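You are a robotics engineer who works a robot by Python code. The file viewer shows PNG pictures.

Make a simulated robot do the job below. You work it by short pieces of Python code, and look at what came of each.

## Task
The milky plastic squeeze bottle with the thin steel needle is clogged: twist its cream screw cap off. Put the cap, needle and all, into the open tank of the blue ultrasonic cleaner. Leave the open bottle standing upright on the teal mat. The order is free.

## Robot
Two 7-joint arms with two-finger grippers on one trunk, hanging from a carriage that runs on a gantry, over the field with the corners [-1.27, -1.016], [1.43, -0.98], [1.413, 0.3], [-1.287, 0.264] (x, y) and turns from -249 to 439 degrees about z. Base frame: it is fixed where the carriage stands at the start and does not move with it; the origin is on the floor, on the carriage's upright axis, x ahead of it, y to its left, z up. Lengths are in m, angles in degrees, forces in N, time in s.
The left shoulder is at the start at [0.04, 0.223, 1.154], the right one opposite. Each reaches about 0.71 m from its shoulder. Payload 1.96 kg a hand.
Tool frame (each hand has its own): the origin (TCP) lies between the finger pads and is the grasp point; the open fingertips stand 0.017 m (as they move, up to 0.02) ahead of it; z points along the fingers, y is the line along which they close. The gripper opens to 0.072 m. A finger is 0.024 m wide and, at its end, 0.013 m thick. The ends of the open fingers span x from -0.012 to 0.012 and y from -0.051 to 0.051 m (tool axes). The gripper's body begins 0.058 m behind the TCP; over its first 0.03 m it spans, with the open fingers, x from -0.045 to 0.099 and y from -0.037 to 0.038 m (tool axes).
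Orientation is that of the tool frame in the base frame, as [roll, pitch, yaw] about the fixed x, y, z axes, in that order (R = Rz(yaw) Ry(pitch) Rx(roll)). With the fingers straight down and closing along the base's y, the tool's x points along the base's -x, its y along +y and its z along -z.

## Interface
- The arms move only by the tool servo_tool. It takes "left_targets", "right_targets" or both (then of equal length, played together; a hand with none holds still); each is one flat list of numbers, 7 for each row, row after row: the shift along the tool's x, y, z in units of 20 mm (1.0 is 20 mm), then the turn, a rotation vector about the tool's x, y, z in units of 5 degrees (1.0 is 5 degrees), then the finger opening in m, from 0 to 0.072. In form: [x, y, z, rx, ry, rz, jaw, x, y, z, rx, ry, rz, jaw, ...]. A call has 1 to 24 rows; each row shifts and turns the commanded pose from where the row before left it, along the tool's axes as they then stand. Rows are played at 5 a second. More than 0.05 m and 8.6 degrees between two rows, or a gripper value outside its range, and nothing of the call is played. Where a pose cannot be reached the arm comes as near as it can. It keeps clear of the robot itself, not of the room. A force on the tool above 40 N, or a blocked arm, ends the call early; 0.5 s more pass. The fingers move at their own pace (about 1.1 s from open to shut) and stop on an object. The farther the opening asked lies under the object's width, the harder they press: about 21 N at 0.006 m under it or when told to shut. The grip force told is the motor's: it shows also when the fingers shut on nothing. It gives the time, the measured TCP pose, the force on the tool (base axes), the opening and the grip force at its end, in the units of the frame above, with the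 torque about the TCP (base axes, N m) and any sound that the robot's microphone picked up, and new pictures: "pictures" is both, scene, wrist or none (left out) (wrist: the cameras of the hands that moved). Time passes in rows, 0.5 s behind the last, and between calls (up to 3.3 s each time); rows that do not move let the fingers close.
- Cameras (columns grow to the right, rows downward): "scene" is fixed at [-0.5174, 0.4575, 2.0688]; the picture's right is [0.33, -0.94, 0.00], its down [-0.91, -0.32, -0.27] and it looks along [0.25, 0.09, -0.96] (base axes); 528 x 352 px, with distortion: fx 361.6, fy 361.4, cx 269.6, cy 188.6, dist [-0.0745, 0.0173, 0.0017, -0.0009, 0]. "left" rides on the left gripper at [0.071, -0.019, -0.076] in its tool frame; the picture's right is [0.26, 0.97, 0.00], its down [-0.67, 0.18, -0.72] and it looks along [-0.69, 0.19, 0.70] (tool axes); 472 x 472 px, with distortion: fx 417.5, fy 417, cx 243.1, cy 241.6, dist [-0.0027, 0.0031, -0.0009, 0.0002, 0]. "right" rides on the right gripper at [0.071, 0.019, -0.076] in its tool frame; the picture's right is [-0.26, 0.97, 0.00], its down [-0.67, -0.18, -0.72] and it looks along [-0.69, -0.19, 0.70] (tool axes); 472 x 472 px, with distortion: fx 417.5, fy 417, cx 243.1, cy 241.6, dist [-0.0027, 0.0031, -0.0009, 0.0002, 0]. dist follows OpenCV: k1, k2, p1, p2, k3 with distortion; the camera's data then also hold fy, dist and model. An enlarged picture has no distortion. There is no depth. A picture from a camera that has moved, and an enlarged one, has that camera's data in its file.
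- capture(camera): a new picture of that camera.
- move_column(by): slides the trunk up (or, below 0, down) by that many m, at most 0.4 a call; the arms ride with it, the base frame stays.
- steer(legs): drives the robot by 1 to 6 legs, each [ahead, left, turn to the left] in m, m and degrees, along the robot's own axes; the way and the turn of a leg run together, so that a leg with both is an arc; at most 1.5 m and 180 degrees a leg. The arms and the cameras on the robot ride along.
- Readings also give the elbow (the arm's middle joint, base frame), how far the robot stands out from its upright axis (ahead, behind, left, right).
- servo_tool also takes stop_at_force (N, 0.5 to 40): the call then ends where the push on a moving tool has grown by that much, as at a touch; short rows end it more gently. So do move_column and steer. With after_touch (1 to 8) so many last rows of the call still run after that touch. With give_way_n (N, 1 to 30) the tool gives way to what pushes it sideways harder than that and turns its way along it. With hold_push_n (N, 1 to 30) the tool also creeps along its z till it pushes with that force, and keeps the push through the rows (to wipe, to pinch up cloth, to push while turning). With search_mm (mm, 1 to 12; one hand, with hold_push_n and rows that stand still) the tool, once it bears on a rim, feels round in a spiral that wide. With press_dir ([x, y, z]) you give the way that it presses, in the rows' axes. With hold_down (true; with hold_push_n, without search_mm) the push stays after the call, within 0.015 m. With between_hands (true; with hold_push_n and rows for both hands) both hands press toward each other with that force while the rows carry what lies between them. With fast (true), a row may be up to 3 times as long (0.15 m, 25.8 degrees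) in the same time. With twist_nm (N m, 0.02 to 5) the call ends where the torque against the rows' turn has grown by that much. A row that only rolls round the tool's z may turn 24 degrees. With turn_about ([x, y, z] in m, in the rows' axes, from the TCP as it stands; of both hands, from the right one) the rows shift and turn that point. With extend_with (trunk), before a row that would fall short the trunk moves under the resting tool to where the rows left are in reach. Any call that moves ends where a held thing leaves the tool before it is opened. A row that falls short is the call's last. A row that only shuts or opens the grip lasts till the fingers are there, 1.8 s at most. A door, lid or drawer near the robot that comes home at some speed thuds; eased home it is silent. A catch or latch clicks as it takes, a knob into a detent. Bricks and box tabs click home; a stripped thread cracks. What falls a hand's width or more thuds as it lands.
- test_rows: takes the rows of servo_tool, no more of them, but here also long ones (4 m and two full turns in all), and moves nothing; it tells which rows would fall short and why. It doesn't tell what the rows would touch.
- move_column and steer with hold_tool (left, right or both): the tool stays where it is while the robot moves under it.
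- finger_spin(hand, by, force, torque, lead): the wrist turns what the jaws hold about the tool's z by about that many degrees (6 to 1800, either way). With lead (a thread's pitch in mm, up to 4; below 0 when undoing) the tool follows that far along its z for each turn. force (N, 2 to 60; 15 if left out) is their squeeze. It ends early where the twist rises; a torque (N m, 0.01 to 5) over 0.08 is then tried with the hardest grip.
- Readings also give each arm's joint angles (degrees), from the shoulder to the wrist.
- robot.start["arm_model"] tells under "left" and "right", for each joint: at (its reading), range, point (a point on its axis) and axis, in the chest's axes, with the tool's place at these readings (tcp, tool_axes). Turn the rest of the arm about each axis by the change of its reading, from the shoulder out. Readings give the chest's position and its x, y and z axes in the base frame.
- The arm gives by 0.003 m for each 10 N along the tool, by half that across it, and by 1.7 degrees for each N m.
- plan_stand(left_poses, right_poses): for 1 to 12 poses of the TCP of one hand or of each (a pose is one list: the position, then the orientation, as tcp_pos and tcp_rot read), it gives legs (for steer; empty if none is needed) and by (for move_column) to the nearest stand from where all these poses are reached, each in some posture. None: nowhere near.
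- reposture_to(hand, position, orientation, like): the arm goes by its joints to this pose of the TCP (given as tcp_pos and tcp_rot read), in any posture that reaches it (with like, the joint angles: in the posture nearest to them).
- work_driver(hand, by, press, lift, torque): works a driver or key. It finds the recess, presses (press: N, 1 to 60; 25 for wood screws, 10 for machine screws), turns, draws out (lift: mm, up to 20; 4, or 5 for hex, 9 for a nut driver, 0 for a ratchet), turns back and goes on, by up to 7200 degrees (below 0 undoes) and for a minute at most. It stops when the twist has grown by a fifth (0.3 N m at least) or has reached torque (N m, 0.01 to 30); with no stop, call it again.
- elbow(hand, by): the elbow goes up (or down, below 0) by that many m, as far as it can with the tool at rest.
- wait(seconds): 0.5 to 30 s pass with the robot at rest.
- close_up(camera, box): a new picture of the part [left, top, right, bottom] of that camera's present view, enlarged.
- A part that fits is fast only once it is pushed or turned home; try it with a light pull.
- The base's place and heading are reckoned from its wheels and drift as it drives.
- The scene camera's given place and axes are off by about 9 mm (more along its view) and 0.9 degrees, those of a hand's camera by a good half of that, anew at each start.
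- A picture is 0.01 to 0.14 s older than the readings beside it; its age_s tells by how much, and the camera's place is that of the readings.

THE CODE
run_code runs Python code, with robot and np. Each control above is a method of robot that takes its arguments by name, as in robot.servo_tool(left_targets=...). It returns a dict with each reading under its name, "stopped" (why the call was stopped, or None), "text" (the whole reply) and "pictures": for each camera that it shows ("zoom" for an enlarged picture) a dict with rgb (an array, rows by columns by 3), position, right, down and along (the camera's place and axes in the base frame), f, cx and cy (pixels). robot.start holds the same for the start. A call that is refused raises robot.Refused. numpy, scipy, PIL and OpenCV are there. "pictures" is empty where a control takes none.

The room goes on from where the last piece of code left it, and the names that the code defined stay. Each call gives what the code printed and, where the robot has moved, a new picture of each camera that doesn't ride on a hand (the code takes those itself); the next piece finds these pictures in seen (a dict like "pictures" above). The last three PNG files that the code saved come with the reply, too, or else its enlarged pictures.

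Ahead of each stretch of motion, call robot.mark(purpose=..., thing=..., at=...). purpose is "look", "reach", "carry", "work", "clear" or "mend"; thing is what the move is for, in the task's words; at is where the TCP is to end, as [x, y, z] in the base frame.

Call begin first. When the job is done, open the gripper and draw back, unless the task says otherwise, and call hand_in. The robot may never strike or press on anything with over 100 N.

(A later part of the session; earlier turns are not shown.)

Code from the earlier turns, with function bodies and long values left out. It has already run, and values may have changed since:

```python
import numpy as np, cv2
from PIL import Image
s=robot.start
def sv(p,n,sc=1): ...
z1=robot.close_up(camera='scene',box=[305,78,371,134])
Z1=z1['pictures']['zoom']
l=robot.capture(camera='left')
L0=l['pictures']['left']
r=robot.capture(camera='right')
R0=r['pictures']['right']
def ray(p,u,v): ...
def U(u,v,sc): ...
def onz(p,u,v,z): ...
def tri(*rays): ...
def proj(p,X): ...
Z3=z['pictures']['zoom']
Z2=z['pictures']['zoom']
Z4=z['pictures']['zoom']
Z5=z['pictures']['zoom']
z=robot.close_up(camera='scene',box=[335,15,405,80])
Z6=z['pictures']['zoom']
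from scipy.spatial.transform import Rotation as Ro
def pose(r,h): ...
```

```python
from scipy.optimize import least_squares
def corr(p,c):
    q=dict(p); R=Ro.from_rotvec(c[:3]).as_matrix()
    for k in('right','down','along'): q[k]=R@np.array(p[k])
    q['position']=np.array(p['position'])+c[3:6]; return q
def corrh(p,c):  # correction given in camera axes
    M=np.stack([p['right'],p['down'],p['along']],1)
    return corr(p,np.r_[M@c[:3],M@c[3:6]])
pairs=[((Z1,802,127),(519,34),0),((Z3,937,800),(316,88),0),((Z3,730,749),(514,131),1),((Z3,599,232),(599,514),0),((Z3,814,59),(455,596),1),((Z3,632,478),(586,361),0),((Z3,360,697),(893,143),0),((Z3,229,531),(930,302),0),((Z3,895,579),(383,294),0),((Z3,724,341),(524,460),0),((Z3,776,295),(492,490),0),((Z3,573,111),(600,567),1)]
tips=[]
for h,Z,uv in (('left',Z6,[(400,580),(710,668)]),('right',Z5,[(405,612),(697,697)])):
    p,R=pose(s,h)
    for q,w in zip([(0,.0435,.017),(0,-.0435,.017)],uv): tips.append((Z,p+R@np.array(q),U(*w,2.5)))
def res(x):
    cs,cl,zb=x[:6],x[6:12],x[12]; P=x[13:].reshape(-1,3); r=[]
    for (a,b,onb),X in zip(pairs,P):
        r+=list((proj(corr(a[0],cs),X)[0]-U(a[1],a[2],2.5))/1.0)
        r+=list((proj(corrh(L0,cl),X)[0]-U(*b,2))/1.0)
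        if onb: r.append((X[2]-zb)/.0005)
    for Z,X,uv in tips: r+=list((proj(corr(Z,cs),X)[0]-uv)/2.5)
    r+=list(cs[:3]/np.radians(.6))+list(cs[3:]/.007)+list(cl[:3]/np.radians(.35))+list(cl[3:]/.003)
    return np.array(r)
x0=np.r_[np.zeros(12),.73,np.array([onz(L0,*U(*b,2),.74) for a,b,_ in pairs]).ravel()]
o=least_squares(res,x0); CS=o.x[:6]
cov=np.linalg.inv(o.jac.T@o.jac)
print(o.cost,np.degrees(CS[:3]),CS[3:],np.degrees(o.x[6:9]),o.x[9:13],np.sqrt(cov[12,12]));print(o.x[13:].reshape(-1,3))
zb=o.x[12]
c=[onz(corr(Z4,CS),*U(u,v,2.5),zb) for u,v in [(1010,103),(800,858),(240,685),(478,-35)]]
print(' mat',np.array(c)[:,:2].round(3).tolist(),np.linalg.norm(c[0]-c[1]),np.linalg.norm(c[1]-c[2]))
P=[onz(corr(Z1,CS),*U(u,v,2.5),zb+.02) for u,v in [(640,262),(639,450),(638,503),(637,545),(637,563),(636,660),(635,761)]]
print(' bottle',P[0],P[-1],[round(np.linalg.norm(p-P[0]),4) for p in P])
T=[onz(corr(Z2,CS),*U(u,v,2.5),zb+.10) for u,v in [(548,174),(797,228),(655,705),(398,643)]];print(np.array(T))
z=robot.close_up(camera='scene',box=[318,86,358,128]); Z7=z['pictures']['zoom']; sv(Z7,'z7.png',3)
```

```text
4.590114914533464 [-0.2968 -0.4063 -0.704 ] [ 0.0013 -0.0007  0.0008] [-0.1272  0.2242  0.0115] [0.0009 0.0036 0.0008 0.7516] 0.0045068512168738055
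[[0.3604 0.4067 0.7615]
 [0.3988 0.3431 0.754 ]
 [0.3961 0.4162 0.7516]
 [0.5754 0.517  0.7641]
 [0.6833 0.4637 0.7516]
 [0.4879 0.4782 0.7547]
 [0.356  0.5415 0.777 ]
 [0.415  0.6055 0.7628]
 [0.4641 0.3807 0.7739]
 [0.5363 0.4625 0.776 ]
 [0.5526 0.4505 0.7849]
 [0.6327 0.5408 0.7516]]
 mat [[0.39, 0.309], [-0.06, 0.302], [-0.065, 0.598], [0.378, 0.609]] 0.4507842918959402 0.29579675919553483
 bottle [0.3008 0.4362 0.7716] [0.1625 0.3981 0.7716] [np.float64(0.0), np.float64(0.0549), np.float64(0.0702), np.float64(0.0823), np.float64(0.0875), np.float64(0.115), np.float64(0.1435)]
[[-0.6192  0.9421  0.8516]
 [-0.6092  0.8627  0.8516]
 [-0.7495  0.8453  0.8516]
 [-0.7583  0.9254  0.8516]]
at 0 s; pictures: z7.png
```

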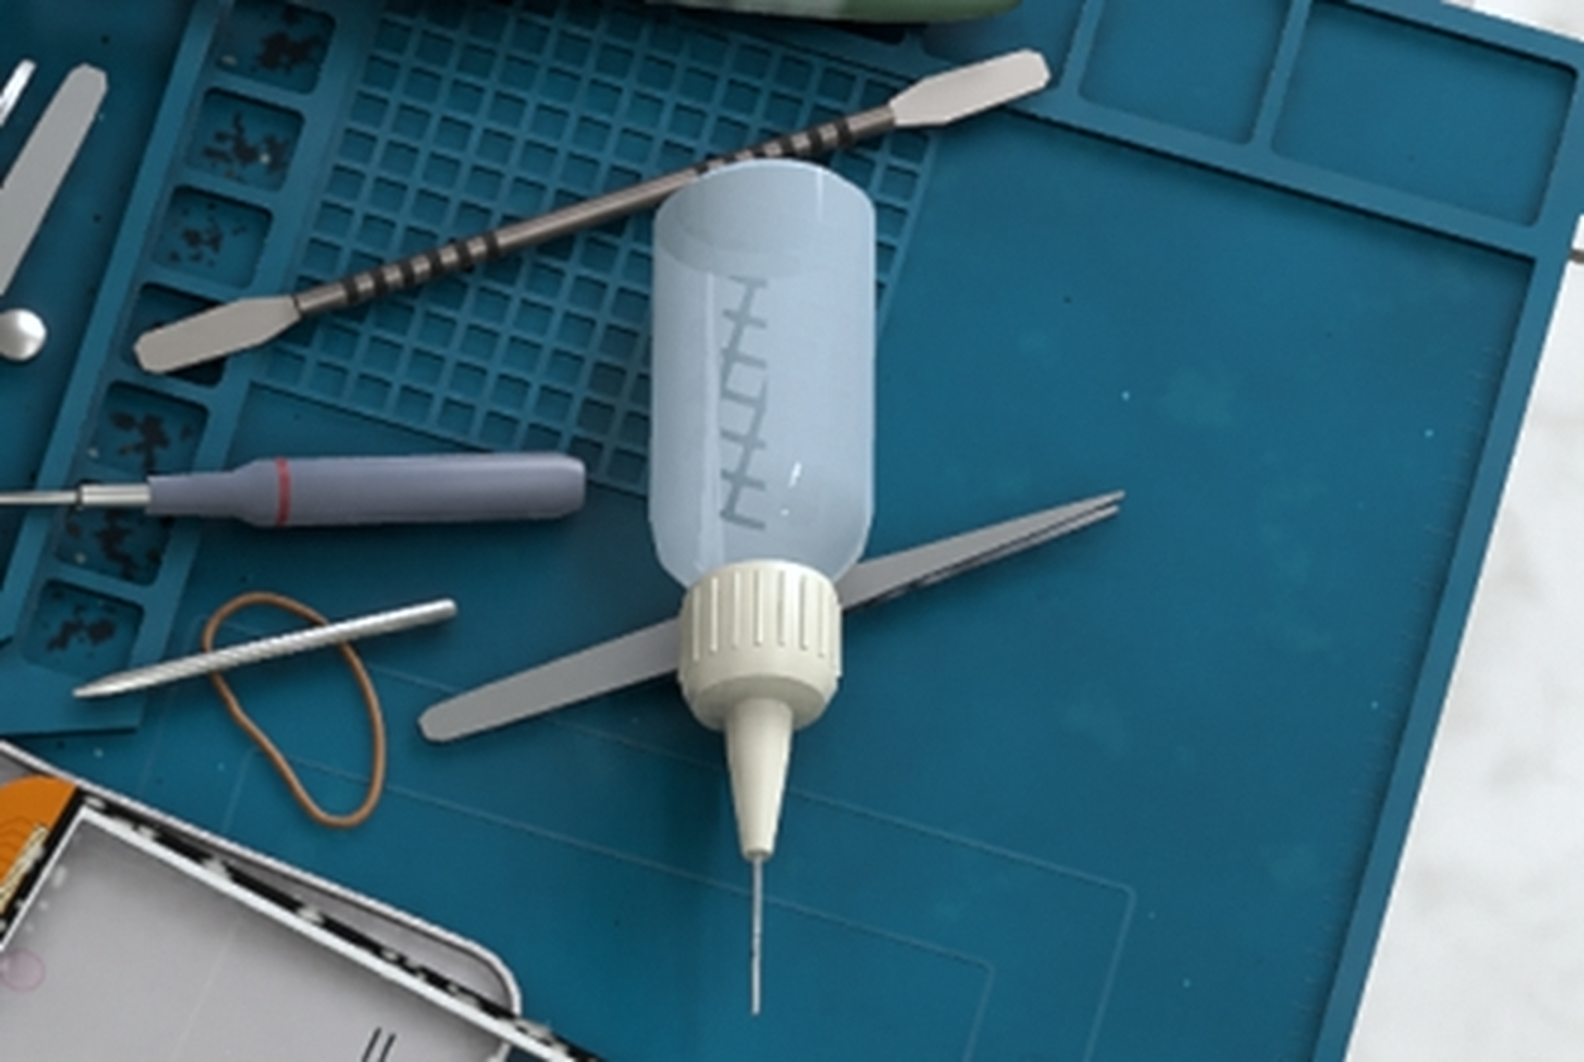

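```python
AM=s['arm_model']
def fk(h,q,full=False):
    m=AM[h]; R=np.eye(3); t=np.zeros(3); pts=[]
    for a,p,ax,qi in zip(m['at'],m['point'],m['axis'],q):
        p=np.array(p); ax=np.array(ax)/np.linalg.norm(ax); pts.append(R@p+t)
        Rj=Ro.from_rotvec(ax*np.radians(qi-a)).as_matrix()
        t=R@(p-Rj@p)+t; R=R@Rj
    P=R@np.array(m['tcp'])+t; RR=R@np.array(m['tool_axes']).T
    return (P,RR,np.array(pts)) if full else (P,RR)
def Rz(d): return Ro.from_euler('z',d,degrees=True).as_matrix()
def ik(h,P,R,base,q0,w=0.002):
    c=np.array([base[0],base[1],base[3]]); B=Rz(base[2]); Pl=B.T@(P-c); Rl=B.T@R
    rg=np.array(AM[h]['range']); mid=rg.mean(1); half=(rg[:,1]-rg[:,0])/2
    def f(q):
        p,r=fk(h,q); return np.r_[(p-Pl)*10,Ro.from_matrix(r@Rl.T).as_rotvec()*2,w*10*((q-mid)/half)**3]
    o=least_squares(f,np.clip(q0,rg[:,0]+1,rg[:,1]-1),bounds=(rg[:,0],rg[:,1]),x_scale=50,max_nfev=60)
    return o.x,np.linalg.norm(o.fun[:6]),B@fk(h,o.x,True)[2][3]+c
def frame(z,x):
    z=np.array(z,float);z/=np.linalg.norm(z);x=np.array(x,float);x=x-z*(x@z);x/=np.linalg.norm(x);return np.stack([x,np.cross(z,x),z],1)
a=np.array([-.964,-.266,0])
Rg=frame([0,0,-1],a); Rs=frame([0,1,0],[0,0,1])
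for base in [(0.2,0.0,90,1.154),(0.17,0.03,90,1.154),(0.12,0.03,90,1.154),(0.1,0.06,70,1.154),(0.05,0.09,60,1.154)]:
    print(base)
    q=np.array(AM['right']['at'])
    for P,R in [((.27,.427,.87),Rg),((.27,.427,.775),Rg),((.15,.355,.79),Rs),((.29,.355,.79),Rs)]:
        q,e,el=ik('right',np.array(P),R,base,q); print('  R',q.round(0),round(e,3),el.round(2))
    q=np.array(AM['left']['at'])
    for P in [(.15,.358,.95),(.15,.358,.845),(.29,.358,.845)]:
        q,e,el=ik('left',np.array(P),frame([0,0,-1],[-1,0,0]),base,q); print('  L',q.round(0),round(e,3),el.round(2))
# cleaner heights
Zc=corr(Z2,CS)
b=onz(Zc,*U(985,218,2.5),.75)
for H in (.09,.1,.11,.12,.13): print(H,onz(Zc,*U(885,205,2.5),.75+H)-b, onz(Zc,*U(722,762,2.5),.75+H)-onz(Zc,*U(838,735,2.5),.75))
for D in (.04,.05,.06,.07): print(D,onz(Zc,*U(545,402,2.5),.86-D),onz(Zc,*U(474,410,2.5),.86))
```

```text
(0.2, 0.0, 90, 1.154)
  R [108.   1.  46.  80.  49. -25.  65.] 0.0 [0.41 0.29 1.21]
  R [ 89.  -2.  47.  64.  50. -17.  57.] 0.0 [0.39 0.3  1.13]
  R [ 58. -23.  25.  66. -17. 105. 131.] 0.0 [0.31 0.23 1.01]
  R [ 69. -11.  12.  91. -14. 115. 152.] 0.0 [0.37 0.27 1.04]
  L [125.   4.  54. 103.  50. -27. -83.] 0.0 [-0.02  0.26  1.29]
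  L [106.   2.  50.  96.  50. -12. -87.] 0.0 [-0.01  0.3   1.21]
  L [  83.  -23.   79.   48.   80.   -1. -108.] 0.025 [0.1  0.27 1.12]
(0.17, 0.03, 90, 1.154)
  R [111.   8.  45.  94.  47. -19.  69.] 0.0 [0.41 0.32 1.23]
  R [ 93.   6.  46.  80.  47. -10.  61.] 0.0 [0.4  0.33 1.15]
  R [ -8. -12. 119.  65. -65. -20.  11.] 0.0 [0.32 0.05 0.9 ]
  R [-12.  17. 119.  90. -64. -11.  18.] 0.0 [0.45 0.03 0.9 ]
  L [124.   1.  59. 106.  52. -25. -76.] 0.0 [-0.03  0.29  1.29]
  L [105.  -2.  55.  98.  53. -10. -81.] 0.0 [-0.02  0.33  1.2 ]
  L [  79.  -23.   87.   54.   82.    9. -103.] 0.133 [0.07 0.29 1.11]
(0.12, 0.03, 90, 1.154)
  R [114.  15.  40.  99.  44. -18.  64.] 0.0 [0.39 0.31 1.24]
  R [96. 13. 41. 86. 43. -9. 58.] 0.0 [0.39 0.33 1.16]
  R [-10.  -0. 118.  77. -64. -16.  11.] 0.0 [0.32 0.04 0.9 ]
  R [-12.  27. 120.  94. -65.  -9.  24.] 0.0 [0.44 0.03 0.91]
  L [122.  -9.  62.  96.  54. -28. -74.] 0.0 [-0.04  0.29  1.28]
  L [101. -11.  59.  87.  57. -12. -81.] 0.0 [-0.03  0.32  1.19]
  L [  76.  -23.   90.   56.   77.   14. -104.] 0.441 [0.02 0.29 1.1 ]
(0.1, 0.06, 70, 1.154)
  R [107.  -3.  50.  82.  52. -22.  51.] 0.0 [0.38 0.27 1.21]
  R [ 88.  -5.  51.  66.  53. -13.  41.] 0.0 [0.37 0.28 1.13]
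  R [ -5.   2. 105.  76. -57. -13.  12.] 0.0 [0.3  0.01 0.89]
  R [  3.  28. 104.  90. -57.  -7.  27.] 0.0 [0.42 0.01 0.91]
  L [126.   8.  59. 120.  52. -20. -52.] 0.0 [-0.03  0.38  1.3 ]
  L [107.   4.  53. 112.  51.  -4. -57.] 0.0 [-0.    0.41  1.21]
  L [ 98. -22.  59.  68.  60. -19. -67.] 0.001 [0.1  0.35 1.17]
(0.05, 0.09, 60, 1.154)
  R [106.  -5.  51.  80.  53. -23.  41.] 0.0 [0.35 0.25 1.21]
  R [ 88.  -8.  52.  64.  54. -14.  31.] 0.0 [0.34 0.26 1.13]
  R [ -1.  13.  99.  84. -53. -11.  15.] 0.0 [ 0.29 -0.    0.89]
  R [ 12.  34.  96.  90. -53.  -8.  35.] 0.0 [ 0.39 -0.    0.93]
  L [126.   7.  62. 122.  52. -19. -38.] 0.0 [-0.02  0.43  1.3 ]
  L [106.   2.  54. 114.  52.  -2. -43.] 0.0 [0.01 0.45 1.21]
  L [ 98. -22.  58.  67.  60. -19. -58.] 0.001 [0.1  0.38 1.17]
0.09 [-0.0011  0.005   0.09  ] [-0.0017  0.0051  0.09  ]
0.1 [-0.0005  0.0018  0.1   ] [0.0003 0.0021 0.1   ]
0.11 [ 0.0001 -0.0013  0.11  ] [ 0.0023 -0.0008  0.11  ]
0.12 [ 0.0008 -0.0044  0.12  ] [ 0.0043 -0.0038  0.12  ]
0.13 [ 0.0014 -0.0076  0.13  ] [ 0.0063 -0.0068  0.13  ]
0.04 [-0.6854  0.9256  0.82  ] [-0.689   0.9299  0.86  ]
0.05 [-0.6867  0.9294  0.81  ] [-0.689   0.9299  0.86  ]
0.06 [-0.6881  0.9331  0.8   ] [-0.689   0.9299  0.86  ]
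0.07 [-0.6894  0.9369  0.79  ] [-0.689   0.9299  0.86  ]
at 0 s; pictures: none, as the robot has not moved
```

```python
def ortho(p,x0,x1,y0,y1,z,res=0.0005,step=0.02,name='o.png'):
    xs=np.arange(x0,x1,res); ys=np.arange(y1,y0,-res); X,Y=np.meshgrid(xs,ys)
    uv=proj(p,np.stack([X.ravel(),Y.ravel(),np.full(X.size,z)],1)).reshape(*X.shape,2).astype(np.float32)
    im=cv2.remap(p['rgb'],uv[...,0],uv[...,1],cv2.INTER_CUBIC); ov=im.copy()
    for x in np.arange(np.ceil(x0/step)*step,x1,step):
        u=int(round((x-x0)/res)); cv2.line(ov,(u,0),(u,im.shape[0]),(255,255,0),1)
    for y in np.arange(np.ceil(y0/step)*step,y1,step):
        v=int(round((y1-y)/res)); cv2.line(ov,(0,v),(im.shape[1],v),(255,255,0),1)
    im=cv2.addWeighted(im,.75,ov,.25,0)
    for x in np.arange(np.ceil(x0/step)*step,x1,step): cv2.putText(im,'%.2f'%x,(int((x-x0)/res)-14,12),0,.38,(255,0,0),1)
    for y in np.arange(np.ceil(y0/step)*step,y1,step): cv2.putText(im,'%.2f'%y,(0,int((y1-y)/res)+4),0,.38,(255,0,0),1)
    Image.fromarray(im).save(name)
ortho(corr(Z4,CS),-.1,.44,.26,.64,.754)
for base in [(0.12,0.06,70,1.154),(0.16,0.04,75,1.154)]:
  for sx in (0.2,0.29):
    q1,e,el=ik('right',np.array((.27,.427,.86)),Rg,base,np.array(AM['right']['at']))
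    q2,e2,el=ik('right',np.array((sx,.355,.86)),Rs,base,np.array([0,15,100,85,-55,-10,20.]))
    ql,e3,ell=ik('left',np.array((sx,.358,.845)),frame([0,0,-1],[-1,-1,0]),base,np.array(AM['left']['at']))
    print(base,sx,q1.round(),q2.round(),ql.round(),e,e2,e3)
    for t in np.linspace(0,1,6):
        p,R=fk('right',q1+(q2-q1)*t); B=Rz(base[2]); print('   ',B@p+[base[0],base[1],base[3]],(B@R)[:,0],(B@R)[:,2])
```

```text
(0.12, 0.06, 70, 1.154) 0.2 [104.  -6.  52.  79.  53. -21.  52.] [ -4.  13. 104. 102. -56.  -1.   1.] [105.  -1.  55. 105.  53.  -6. -12.] 0.00019625332356097325 7.406713980815188e-05 0.00012586390952398272
    [0.27  0.427 0.86 ] [-0.964  -0.266   0.0001] [-0.0001  0.     -1.    ]
    [0.104  0.3511 0.8143] [-0.6857 -0.4371  0.5821] [-0.5907 -0.1331 -0.7958]
    [-0.0054  0.3129  0.8688] [-0.256  -0.4008  0.8797] [-0.9539 -0.0429 -0.2971]
    [-0.0145  0.3385  0.9353] [ 0.0296 -0.3487  0.9368] [-0.9277  0.3393  0.1556]
    [0.0691 0.3788 0.9343] [ 0.0768 -0.2603  0.9625] [-0.5476  0.7957  0.2589]
    [0.2   0.355 0.86 ] [-0. -0.  1.] [-0.  1.  0.]
(0.12, 0.06, 70, 1.154) 0.29 [104.  -6.  52.  79.  53. -21.  52.] [  3.  31. 104. 110. -57.   3.  13.] [ 99. -17.  60.  76.  59. -16. -20.] 0.00019625332356097325 6.257520269458584e-05 0.0004213546648338109
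    [0.27  0.427 0.86 ] [-0.964  -0.266   0.0001] [-0.0001  0.     -1.    ]
    [0.1264 0.364  0.8174] [-0.7287 -0.3773  0.5716] [-0.5855 -0.0897 -0.8057]
    [0.0409 0.3406 0.8613] [-0.3479 -0.3158  0.8827] [-0.9352  0.0502 -0.3506]
    [0.0526 0.3665 0.9113] [-0.066  -0.2466  0.9669] [-0.9003  0.4325  0.0488]
    [0.1506 0.391  0.9088] [ 0.0277 -0.1688  0.9853] [-0.5278  0.8346  0.1578]
    [0.29  0.355 0.86 ] [-0. -0.  1.] [-0.  1.  0.]
(0.16, 0.04, 75, 1.154) 0.2 [104.  -8.  52.  75.  54. -23.  55.] [ -6.   4. 107.  96. -58.  -4.  -2.] [106.   2.  53. 105.  51.  -7. -20.] 0.00023732618097724935 0.00012010095072743033 0.00010066702368206185
    [0.27  0.427 0.86 ] [-0.964  -0.266   0.0001] [-0.0001  0.0001 -1.    ]
    [0.1012 0.3344 0.8142] [-0.6584 -0.4572  0.5979] [-0.585  -0.1889 -0.7887]
    [-0.0116  0.2848  0.8759] [-0.1899 -0.406   0.8939] [-0.955  -0.1349 -0.2641]
    [-0.0235  0.3141  0.9502] [ 0.1103 -0.3555  0.9282] [-0.9413  0.2626  0.2124]
    [0.0617 0.3689 0.9473] [ 0.1288 -0.282   0.9507] [-0.5633  0.7682  0.3042]
    [0.2   0.355 0.86 ] [0. 0. 1.] [-0.0001  1.     -0.    ]
(0.16, 0.04, 75, 1.154) 0.29 [104.  -8.  52.  75.  54. -23.  55.] [ -1.  23. 108. 107. -58.   2.   7.] [100. -14.  59.  80.  58. -15. -24.] 0.00023732618097724935 6.899019717612184e-05 0.0003430743723564785
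    [0.27  0.427 0.86 ] [-0.964  -0.266   0.0001] [-0.0001  0.0001 -1.    ]
    [0.1206 0.3439 0.8159] [-0.6935 -0.4097  0.5926] [-0.5862 -0.1573 -0.7947]
    [0.0284 0.3084 0.869 ] [-0.2687 -0.3411  0.9008] [-0.9507 -0.0562 -0.3048]
    [0.0369 0.34   0.9284] [ 0.0228 -0.2765  0.9607] [-0.9294  0.3482  0.1223]
    [0.139  0.3807 0.9234] [ 0.0797 -0.2048  0.9756] [-0.5521  0.8058  0.2142]
    [0.29  0.355 0.86 ] [-0. -0.  1.] [-0.  1.  0.]
at 0 s; pictures: o.png
```

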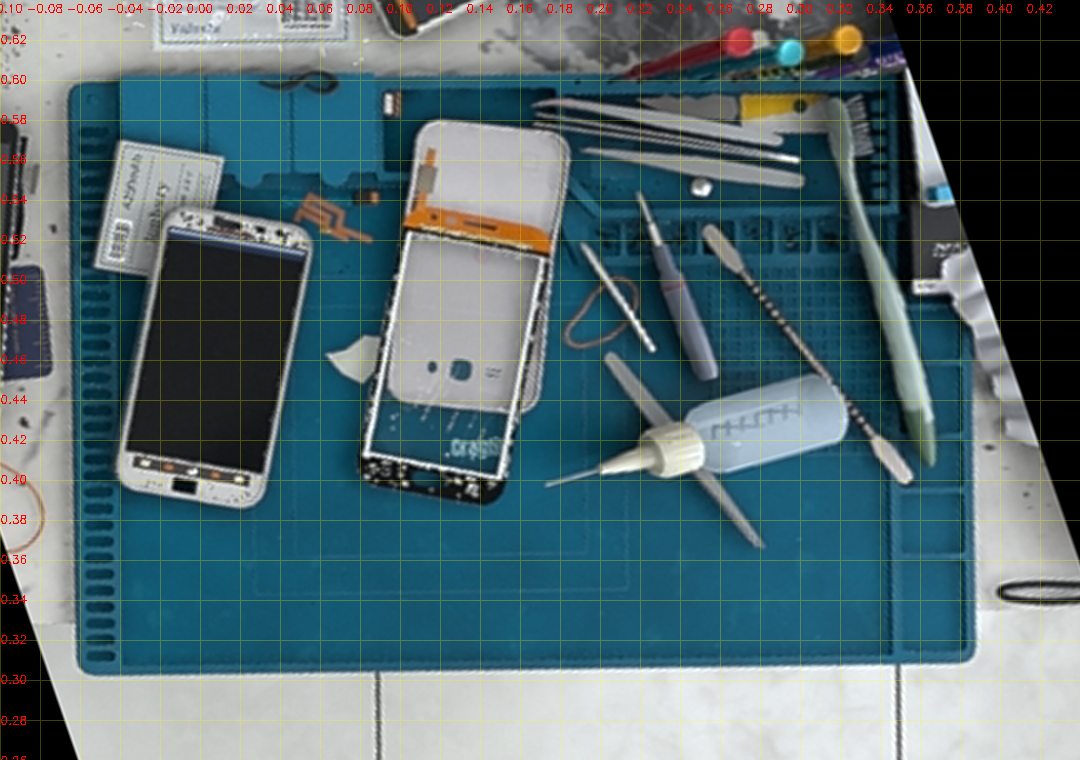

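```python
def leg(cur,goal):
    T=np.radians(goal[2]-cur[2]); d=Rz(cur[2])[:2,:2].T@(np.array(goal[:2])-np.array(cur[:2]))
    M=np.eye(2) if abs(T)<1e-4 else np.array([[np.sin(T),-(1-np.cos(T))],[1-np.cos(T),np.sin(T)]])/T
    return [*map(float,np.linalg.solve(M,d)),float(np.degrees(T))]
robot.mark(purpose='reach',thing='milky plastic squeeze bottle',at=[0.28,0.43,0.777])
r=robot.steer(legs=[leg((0,0,0),(0.14,0.055,72))]); print(r['text'])
c=robot.capture(camera='right'); R1=c['pictures']['right']; sv(R1,'r.png',2)
z=robot.close_up(camera='scene',box=[240,40,420,220]); Z8=z['pictures']['zoom']; sv(Z8,'z.png',2.5)
```

```text
clock: 3.5
left_tcp_pos: [-0.1167, 0.5027, 0.9885]
left_tcp_rot: [-180.0, 0.0, -108.7]
left_contact_force: [0.5, -0.9, 0.3]
left_wrist_torque: [-0.01, 0.0, 0.04]
left_grip_width: 0.0719
left_grip_force: 0.1
left_joint angles: [144.0, 1.8, -39.9, 112.0, -26.0, -35.1, -19.2]
left_elbow: [-0.0261, 0.3333, 1.3508]
right_tcp_pos: [0.2277, 0.4139, 0.9718]
right_tcp_rot: [179.9, 0.0, -108.7]
right_contact_force: [-0.3, -0.3, 0.3]
right_wrist_torque: [-0.01, 0.02, -0.02]
right_grip_width: 0.0719
right_grip_force: 0.0
right_joint angles: [123.5, -11.4, 58.3, 84.4, 54.0, -36.2, 8.2]
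right_elbow: [0.3666, 0.2518, 1.2812]
trunk travel left (down, up): [-0.477, 0.363]
robot x, y, heading: [0.1427, 0.0561, 71.5]
stands out: [0.412, 0.094, 0.439, 0.283]
chest position: [0.1432, 0.0563, 1.1551]
chest axes: [[0.3203, 0.9473, 0.0003], [-0.9473, 0.3203, -0.0002], [-0.0003, -0.0002, 1.0]]
at 3 s; pictures: scene, r.png, z.png
```

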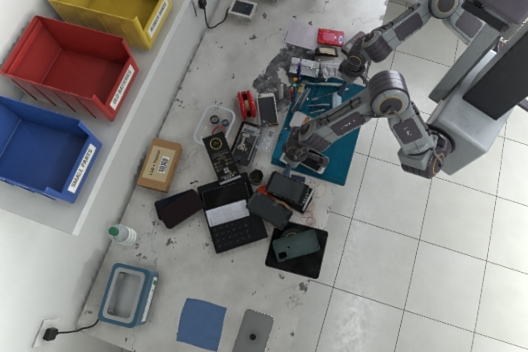

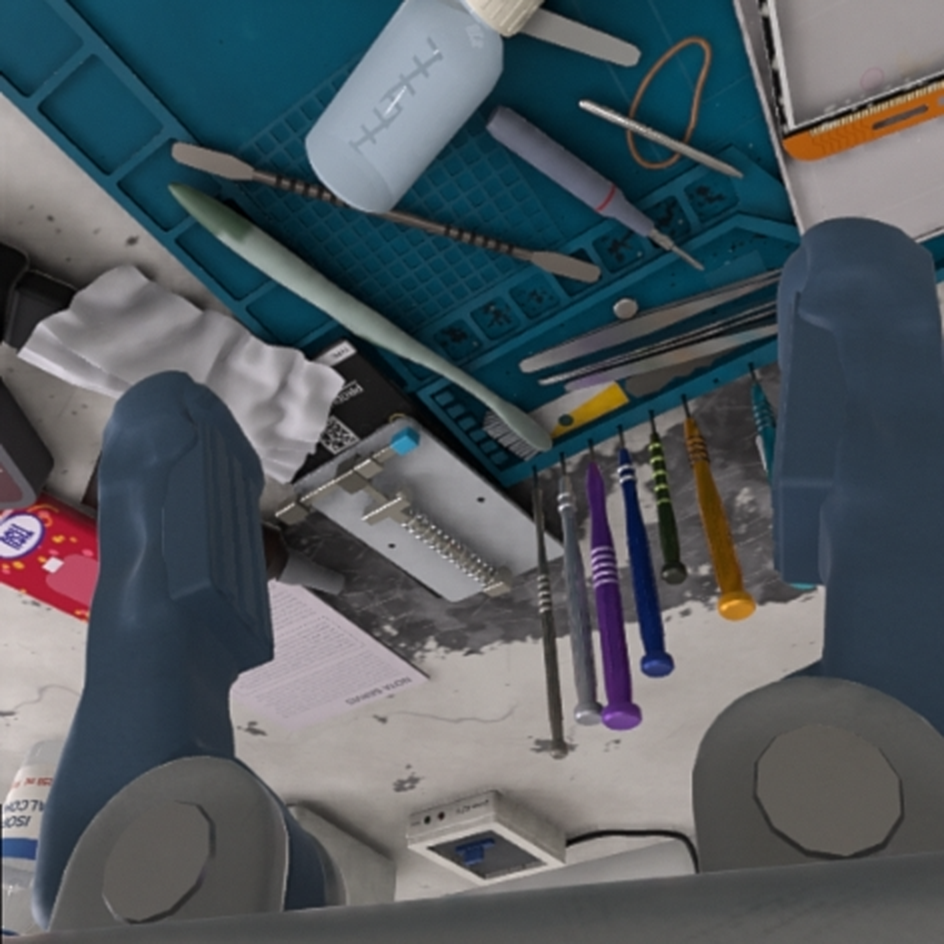

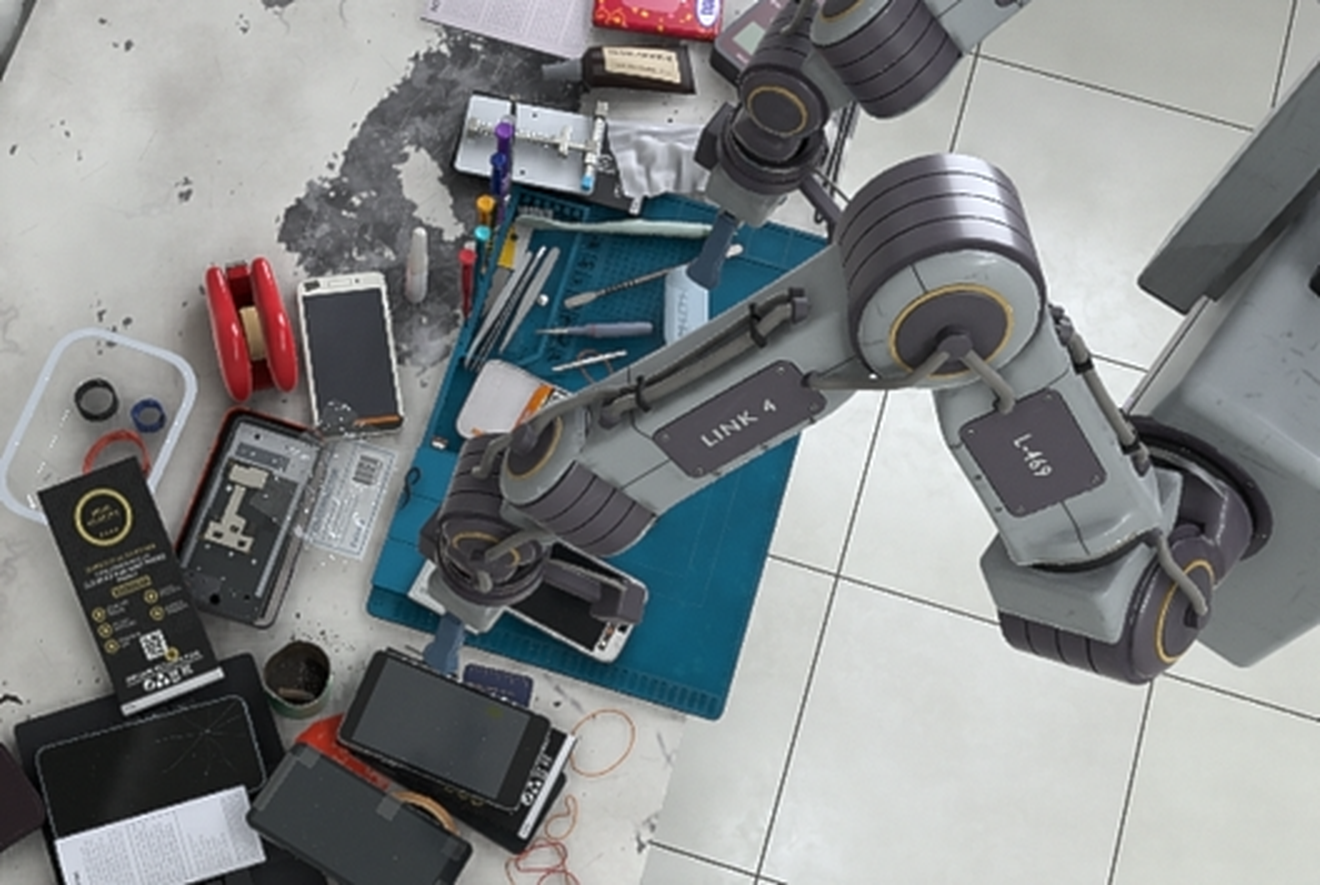

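```python
def draw(p,pts,sc,name,lines=(),labels=None):
    im=np.array(Image.fromarray(p['rgb']).resize((int(p['rgb'].shape[1]*sc),int(p['rgb'].shape[0]*sc)),Image.LANCZOS))
    if len(pts):
        uv=(proj(p,np.array(pts))+.5)*sc-.5
        for i,(u,v) in enumerate(uv):
            if abs(u)<1e4 and abs(v)<1e4:
                cv2.circle(im,(int(round(u)),int(round(v))),3,(255,0,0),-1)
                if labels: cv2.putText(im,labels[i],(int(u)+4,int(v)),0,.4,(255,255,0),1)
    for ln in lines:
        uv=((proj(p,np.array(ln))+.5)*sc-.5)
        cv2.polylines(im,[np.round(np.clip(uv,-1e4,1e4)*16).astype(np.int32)],False,(255,60,0),1,cv2.LINE_AA,4)
    Image.fromarray(im).save(name)
z=robot.close_up(camera='scene',box=[322,42,388,102]); Z9=z['pictures']['zoom']
p,R=pose(r,'right')
ln=[[p+R@np.array([x,0,zz]) for zz in (.02,-.16)] for x in (-.045,-.025,0,.025,.045,.071,.099)]+[[p+R@np.array([x,0,zz]) for x in (-.05,.11)] for zz in (0.017,-.058,-.088,-.118,-.148)]
draw(corr(Z9,CS),[p+R@np.array([0,.0435,.017])],2.5,'a.png',ln)
z=robot.close_up(camera='scene',box=[268,125,334,185]); Z10=z['pictures']['zoom']; sv(Z10,'b.png',2.5)
for a_,b_ in [((802,127),(168,185)),((150,440),(703,268)),((212,561),(742,177)),((446,507),(580,103)),((175,337),(625,308)),((427,582),(640,59))]:
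    print(tri(ray(corr(Z1,CS),*U(*a_,2.5)),ray(R1,*U(*b_,2))))
for a_,b_ in [((519,34),(168,185)),((514,131),(132,240)),((893,143),(403,441)),((930,302),(391,546))]:
    print(tri(ray(L0,*U(*a_,2)),ray(R1,*U(*b_,2))))
def circ(c,ax,rad,n=40):
    F=frame(ax,[0.3,0.5,0.81]); return [np.array(c)+rad*(F[:,0]*np.cos(t)+F[:,1]*np.sin(t)) for t in np.linspace(0,2*np.pi,n)]
B0=np.array([.3020,.4365,.7716])
def bot(B,a): return [circ(B+a*l,a,rr) for l,rr in ((0,.018),(.028,.018),(.056,.018),(.0716,.0133),(.088,.0133))]+[[B,B+a*.146]]
draw(R1,[],2,'c.png',bot(B0,a))
```

```text
(array([0.3672, 0.4056, 0.7492]), [np.float64(0.0009948305318530888), np.float64(0.0009948305318530774)])
(array([0.2144, 0.5426, 0.7602]), [np.float64(0.0010319535018905757), np.float64(0.0010319535018904937)])
(array([0.1878, 0.5171, 0.7579]), [np.float64(0.0007373846308536443), np.float64(0.000737384630853651)])
(array([0.224 , 0.4635, 0.7551]), [np.float64(0.0011880596904164072), np.float64(0.0011880596904164532)])
(array([0.2491, 0.546 , 0.7541]), [np.float64(0.0008094697762730862), np.float64(0.0008094697762728794)])
(array([0.2007, 0.4618, 0.7565]), [np.float64(0.001381254923387945), np.float64(0.0013812549233877822)])
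(array([0.3555, 0.4027, 0.7667]), [np.float64(0.0006558798547595773), np.float64(0.0006558798547594965)])
(array([0.39  , 0.4116, 0.7571]), [np.float64(0.000516784265278485), np.float64(0.0005167842652785768)])
(array([0.3487, 0.5296, 0.7886]), [np.float64(0.00012721773795126512), np.float64(0.00012721773795106427)])
(array([0.4033, 0.5881, 0.7792]), [np.float64(0.000503556907299481), np.float64(0.0005035569072992601)])
at 3 s; pictures: a.png, b.png, c.png
```

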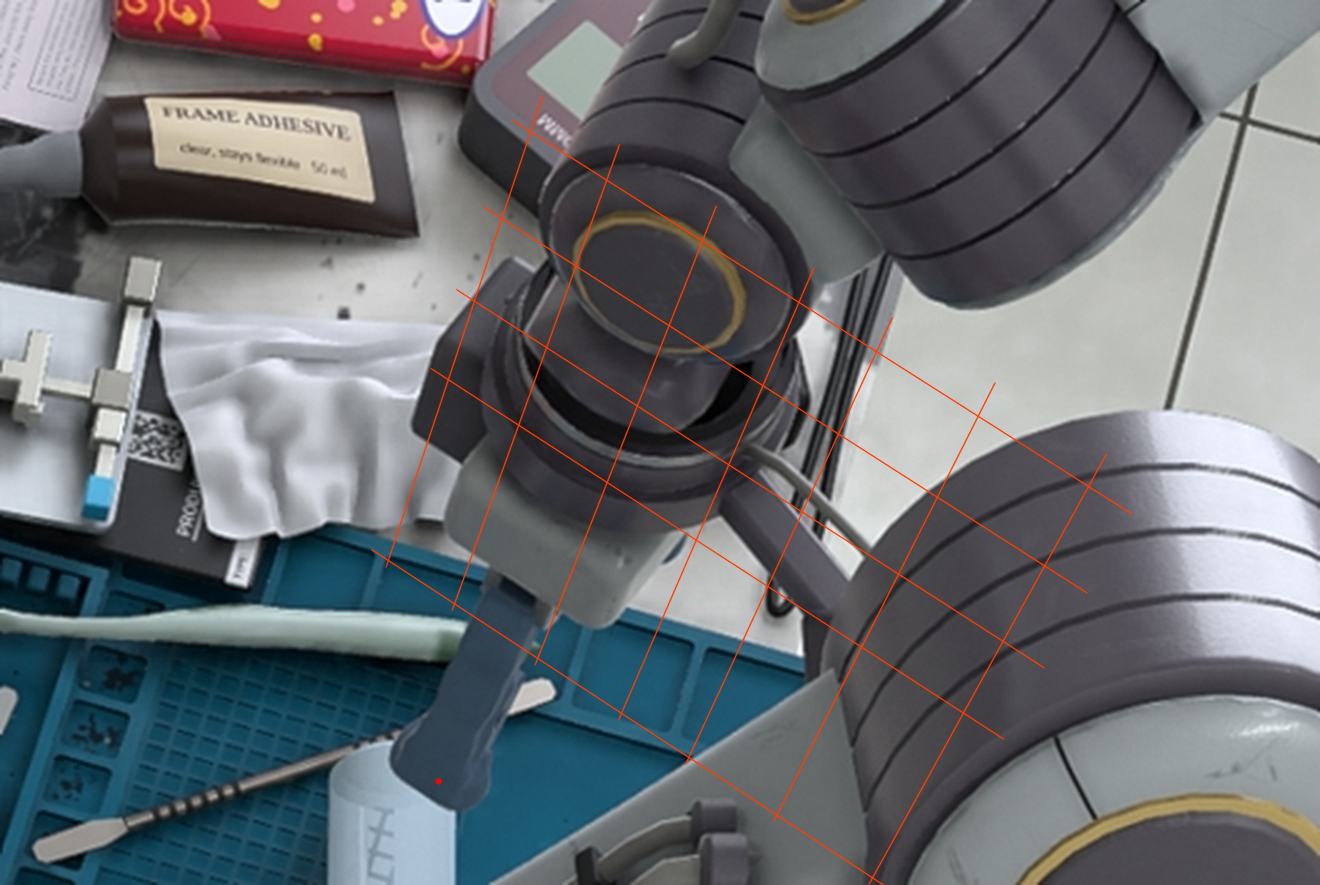

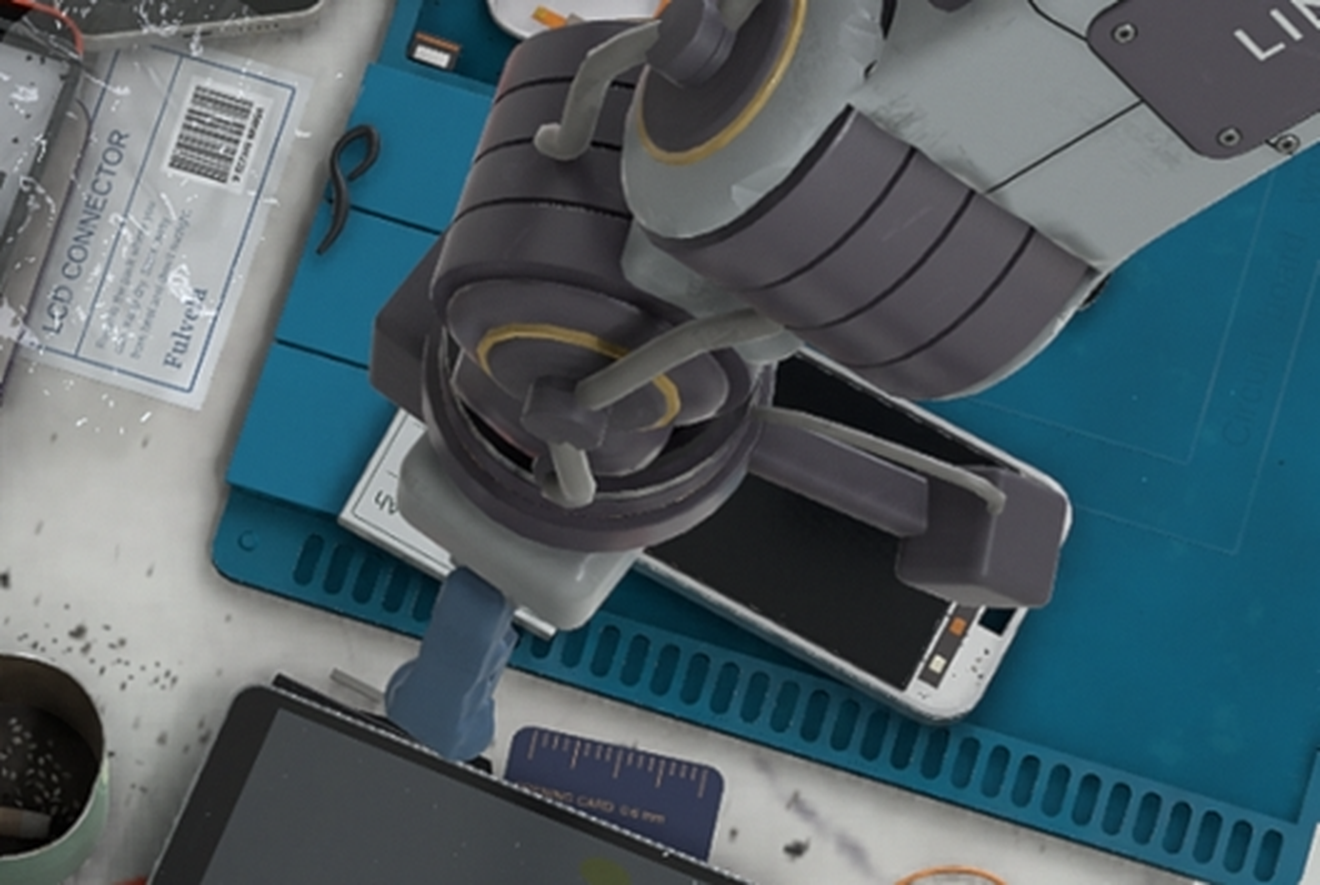

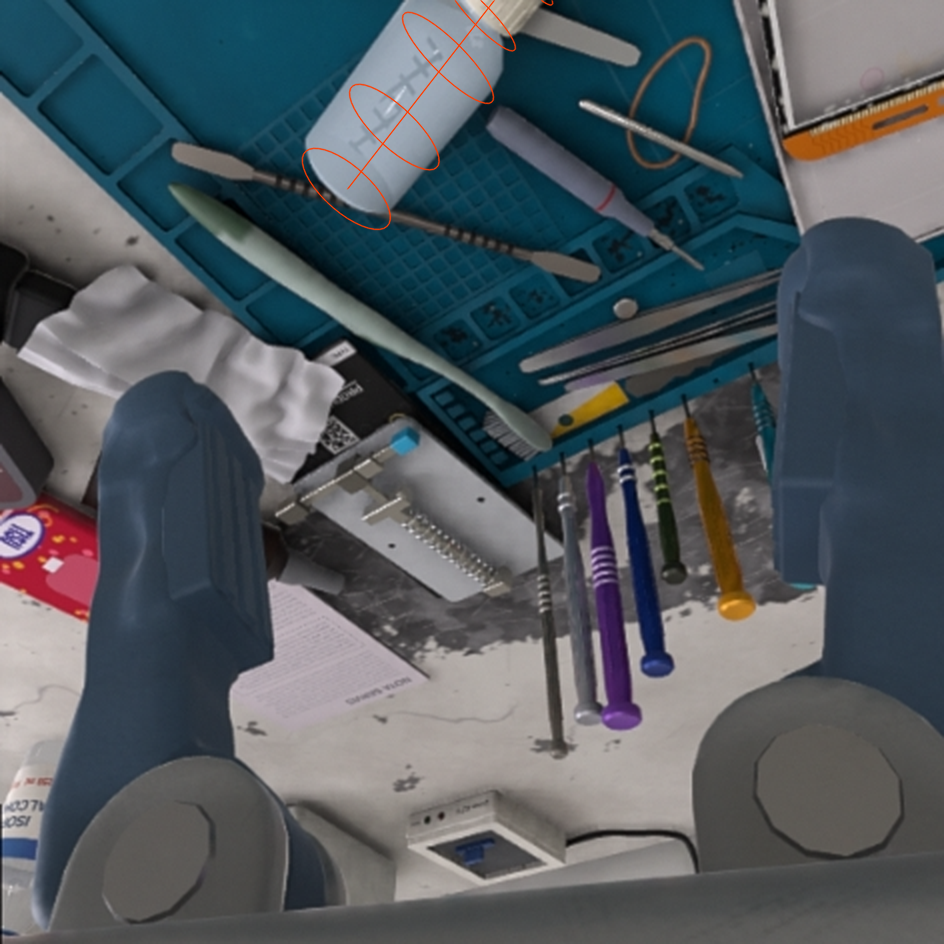

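```python
from scipy.spatial.transform import Slerp
def rows_from(P0,R0,poses,jaws):
    out=[];p,R=P0,R0
    for (q,Q),j in zip(poses,jaws):
        out+=list(R.T@(q-p)/.02)+list(np.degrees(Ro.from_matrix(R.T@Q).as_rotvec())/5)+[j]; p,R=q,Q
    return [float(x) for x in out]
def bez(cp,t):
    cp=[np.array(c,float) for c in cp]
    while len(cp)>1: cp=[(1-t)*u+t*v for u,v in zip(cp,cp[1:])]
    return cp[0]
def ease(n,k=2):
    w=np.minimum(np.minimum(np.arange(1,n+1),np.arange(n,0,-1))/(k+.5),1); return np.cumsum(w)/w.sum()
def curve(P0,R0,cps,R1,n,k=2):
    sl=Slerp([0,1],Ro.from_matrix([R0,R1])); return [(bez([P0]+list(cps),t),sl(min(t,1)).as_matrix()) for t in ease(n,k)]
def chk(rows):
    A=np.array(rows).reshape(-1,7); return len(A),round(np.linalg.norm(A[:,:3],axis=1).max()*.02,4),round(np.linalg.norm(A[:,3:6],axis=1).max()*5,2)
def brief(r,hs=('left','right')):
    print('t',r['clock'],'stopped',r['stopped'])
    for h in hs: print(h,*[r.get(h+k) for k in('_tcp_pos','_tcp_rot','_contact_force','_wrist_torque','_grip_width','_grip_force','_joint angles','_elbow')])
th=np.radians(6)
Rg=frame(np.array([0,0,-1.])*np.cos(th)-a*np.sin(th),a)
B0=np.array([.299,.435,.7716]); G=B0+a*.023+[0,0,.004]
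pre=G-Rg[:,2]*.055
p,R=pose(r,'right'); n=11
rows=rows_from(p,R,curve(p,R,[pre-Rg[:,2]*.06,pre],Rg,n),[.052]*n); print(chk(rows))
print(robot.test_rows(right_targets=rows)['text'])
robot.mark(purpose='reach',thing='milky plastic squeeze bottle',at=G.tolist())
r=robot.servo_tool(right_targets=rows,pictures='wrist'); brief(r,['right']); print(pre)
R2=r['pictures']['right']; draw(R2,[],2,'c.png',bot(B0,a)); sv(R2,'r.png',2)
```

```text
(11, np.float64(0.018), np.float64(5.98))
every row is in reach
t 6.3 stopped None
right [0.27, 0.4267, 0.8292] [-180.0, 6.1, -164.6] [0.8, 0.5, 1.2] [0.03, 0.01, 0.02] 0.052 0.1 [98.2, -13.0, 51.7, 71.7, 58.4, -15.8, 52.7] [0.3694, 0.2826, 1.1733]
[0.2713 0.4274 0.8303]
at 6 s; pictures: scene, c.png, r.png
```

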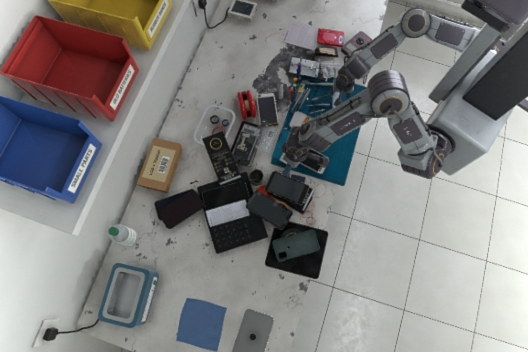

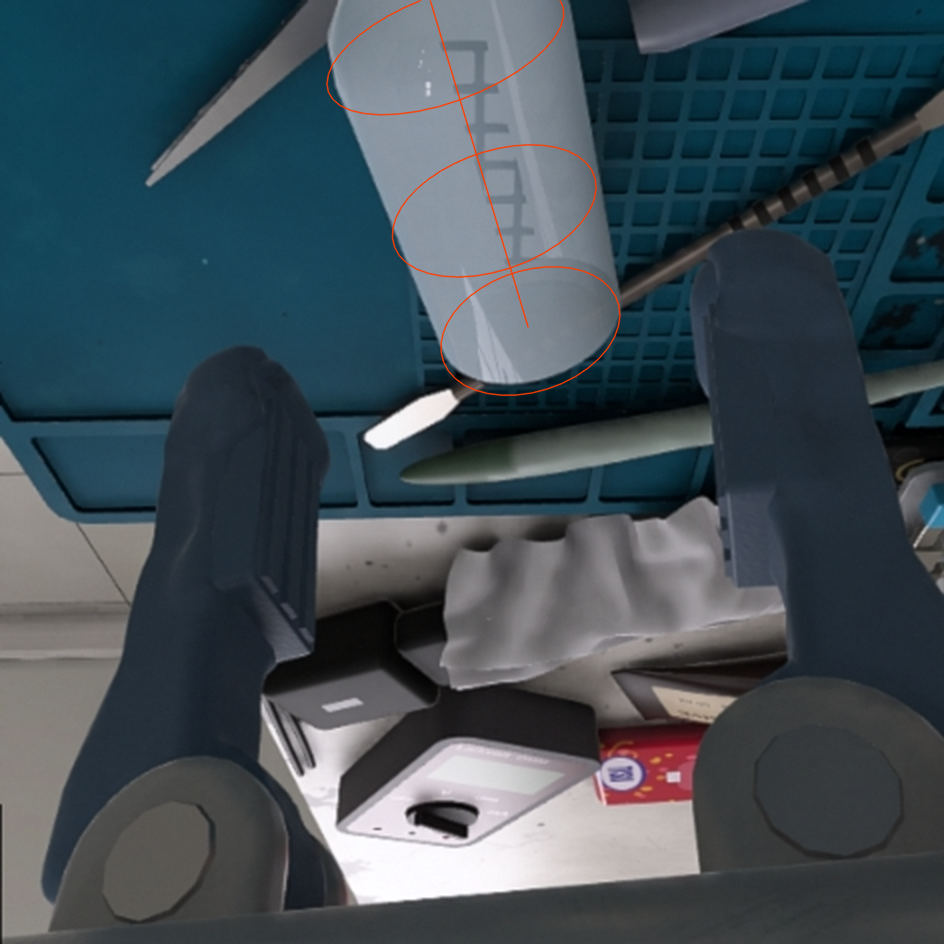

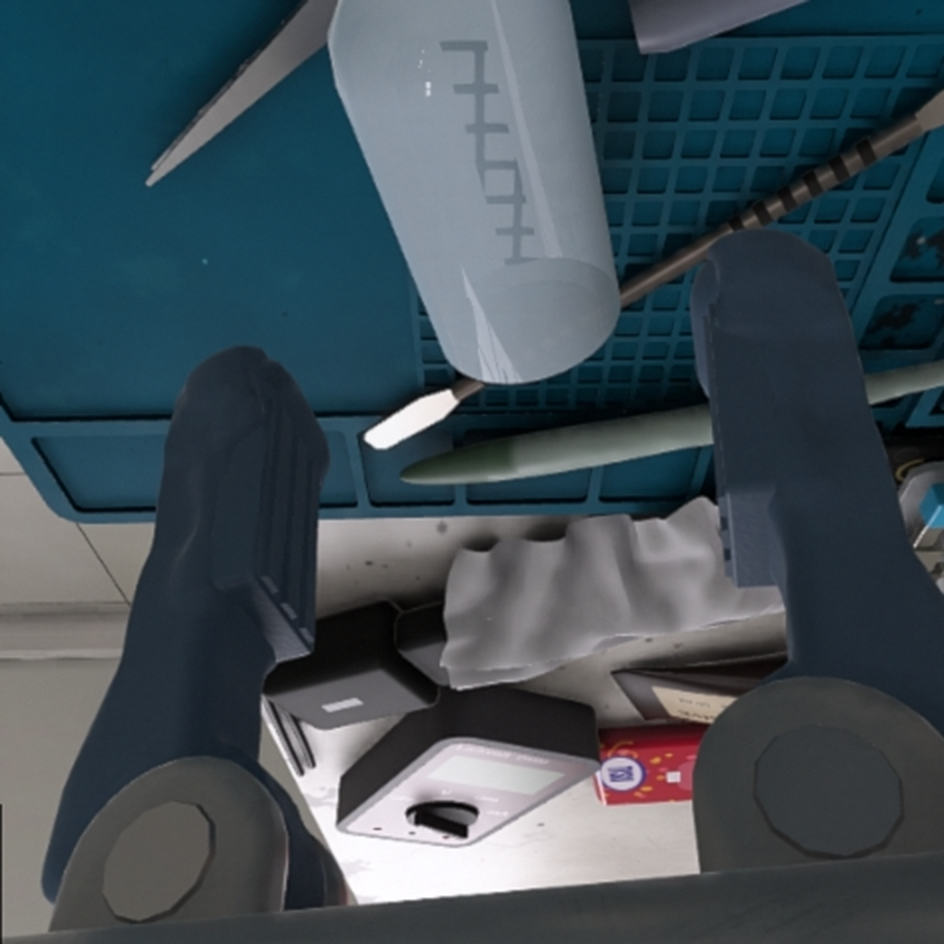

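```python
for a_,b_ in [((168,185),(399,476)),((132,240),(442,527)),((173,151),(370,441)),((431,38),(441,46)),((439,56),(486,47)),((349,146),(496,232))]:
    print(tri(ray(R1,*U(*a_,2)),ray(R2,*U(*b_,2))))
Z7c=corr(Z7,CS)
for a_,b_ in [((1126,395),(205,261)),((1124,494),(148,184))]:
    print(tri(ray(Z7c,*U(*a_,3)),ray(R2,*U(*b_,2))))
sil=[(R2,2,[(343,110),(395,232),(440,342),(574,30),(596,160),(616,280)]),(R1,2,[(315,124),(355,70),(398,12),(400,198),(445,143),(494,83)]),(Z7c,3,[(654,230),(651,500),(876,230),(874,500)])]
def f(x):
    ax=np.array([np.cos(x[2])*np.cos(x[3]),np.sin(x[2])*np.cos(x[3]),np.sin(x[3])]); c=np.array([.277,x[0],x[1]]); out=[]
    for p,sc,pts in sil:
        for uv in pts:
            o,d=ray(p,*U(*uv,sc)); n=np.cross(d,ax); n/=np.linalg.norm(n)
            out.append(abs((c+(np.array([0,x[5],0]) if p is Z7c else 0)-o)@n)-x[4])
    return np.array(out)*1000
o=least_squares(f,[.429,.772,np.radians(195.4),0,.018,0],x_scale=.01); print(o.x,np.degrees(o.x[2:4]),o.fun)
print('screwdriver end',onz(R2,*U(645,53,2),.759),onz(R2,*U(800,3,2),.759))
for y in (.026,.041): print('finger corner',G+Rg@np.array([.012,y,.012]))
```

```text
(array([0.361 , 0.404 , 0.7581]), [np.float64(0.0004539112903357488), np.float64(0.0004539112903357999)])
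(array([0.3958, 0.4135, 0.7498]), [np.float64(0.0010098478170689996), np.float64(0.0010098478170687763)])
(array([0.3524, 0.3971, 0.7534]), [np.float64(0.0003067005012663541), np.float64(0.00030670050126632204)])
(array([0.2546, 0.4192, 0.7499]), [np.float64(0.0004080261636238733), np.float64(0.0004080261636238617)])
(array([0.2573, 0.4269, 0.7438]), [np.float64(0.0006822284411693633), np.float64(0.000682228441169414)])
(array([0.3026, 0.4321, 0.7384]), [np.float64(0.002880067059453564), np.float64(0.0028800670594535073)])
(array([0.297 , 0.3699, 0.7542]), [np.float64(0.001490785459576972), np.float64(0.0014907854595769135)])
(array([0.2749, 0.3664, 0.7617]), [np.float64(0.0014412589114301628), np.float64(0.0014412589114303697)])
[ 0.4287  0.7645  3.4081 -0.0052  0.0183 -0.0005] [195.27    -0.3005] [ 0.5041  0.2765  0.3692  0.9535  0.7674  0.4847  0.2709 -0.1059 -0.4856
 -0.2339 -0.4799 -0.7436 -0.253  -0.5338 -0.4545 -0.3361]
screwdriver end [0.2523 0.4528 0.759 ] [0.2449 0.476  0.759 ]
finger corner [0.2596 0.4511 0.7624]
finger corner [0.2556 0.4656 0.7624]
at 6 s; pictures: none, as the robot has not moved
```

```python
G=np.array([.2760,.4285,.7760])
p,R=pose(r,'right'); n=5
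ps=curve(p,R,[G],Rg,n)+[(G,Rg)]*2
rows=rows_from(p,R,ps,[.052]*(n+1)+[.030]); print(chk(rows))
r=robot.servo_tool(right_targets=rows,pictures='wrist'); brief(r,['right']); print(r['text'][-200:])
R3=r['pictures']['right']; draw(R3,[],2,'c.png',bot(B0,a)); rG=r
```

```text
(7, np.float64(0.0158), np.float64(0.03))
t 9.2 stopped None
right [0.278, 0.4289, 0.7756] [-179.9, 6.0, -164.7] [-0.7, 0.0, -0.6] [-0.01, -0.03, -0.01] 0.0332 8.1 [89.4, -15.9, 45.4, 62.0, 53.8, -14.9, 49.8] [0.3597, 0.284, 1.1316]
, y, heading: [0.1427, 0.0561, 71.5]
stands out: [0.439, 0.094, 0.44, 0.286]
chest position: [0.1428, 0.0562, 1.155]
chest axes: [[0.3203, 0.9473, 0.0001], [-0.9473, 0.3203, 0.0], [0.0, -0.0001, 1.0]]
at 9 s; pictures: scene, c.png
```

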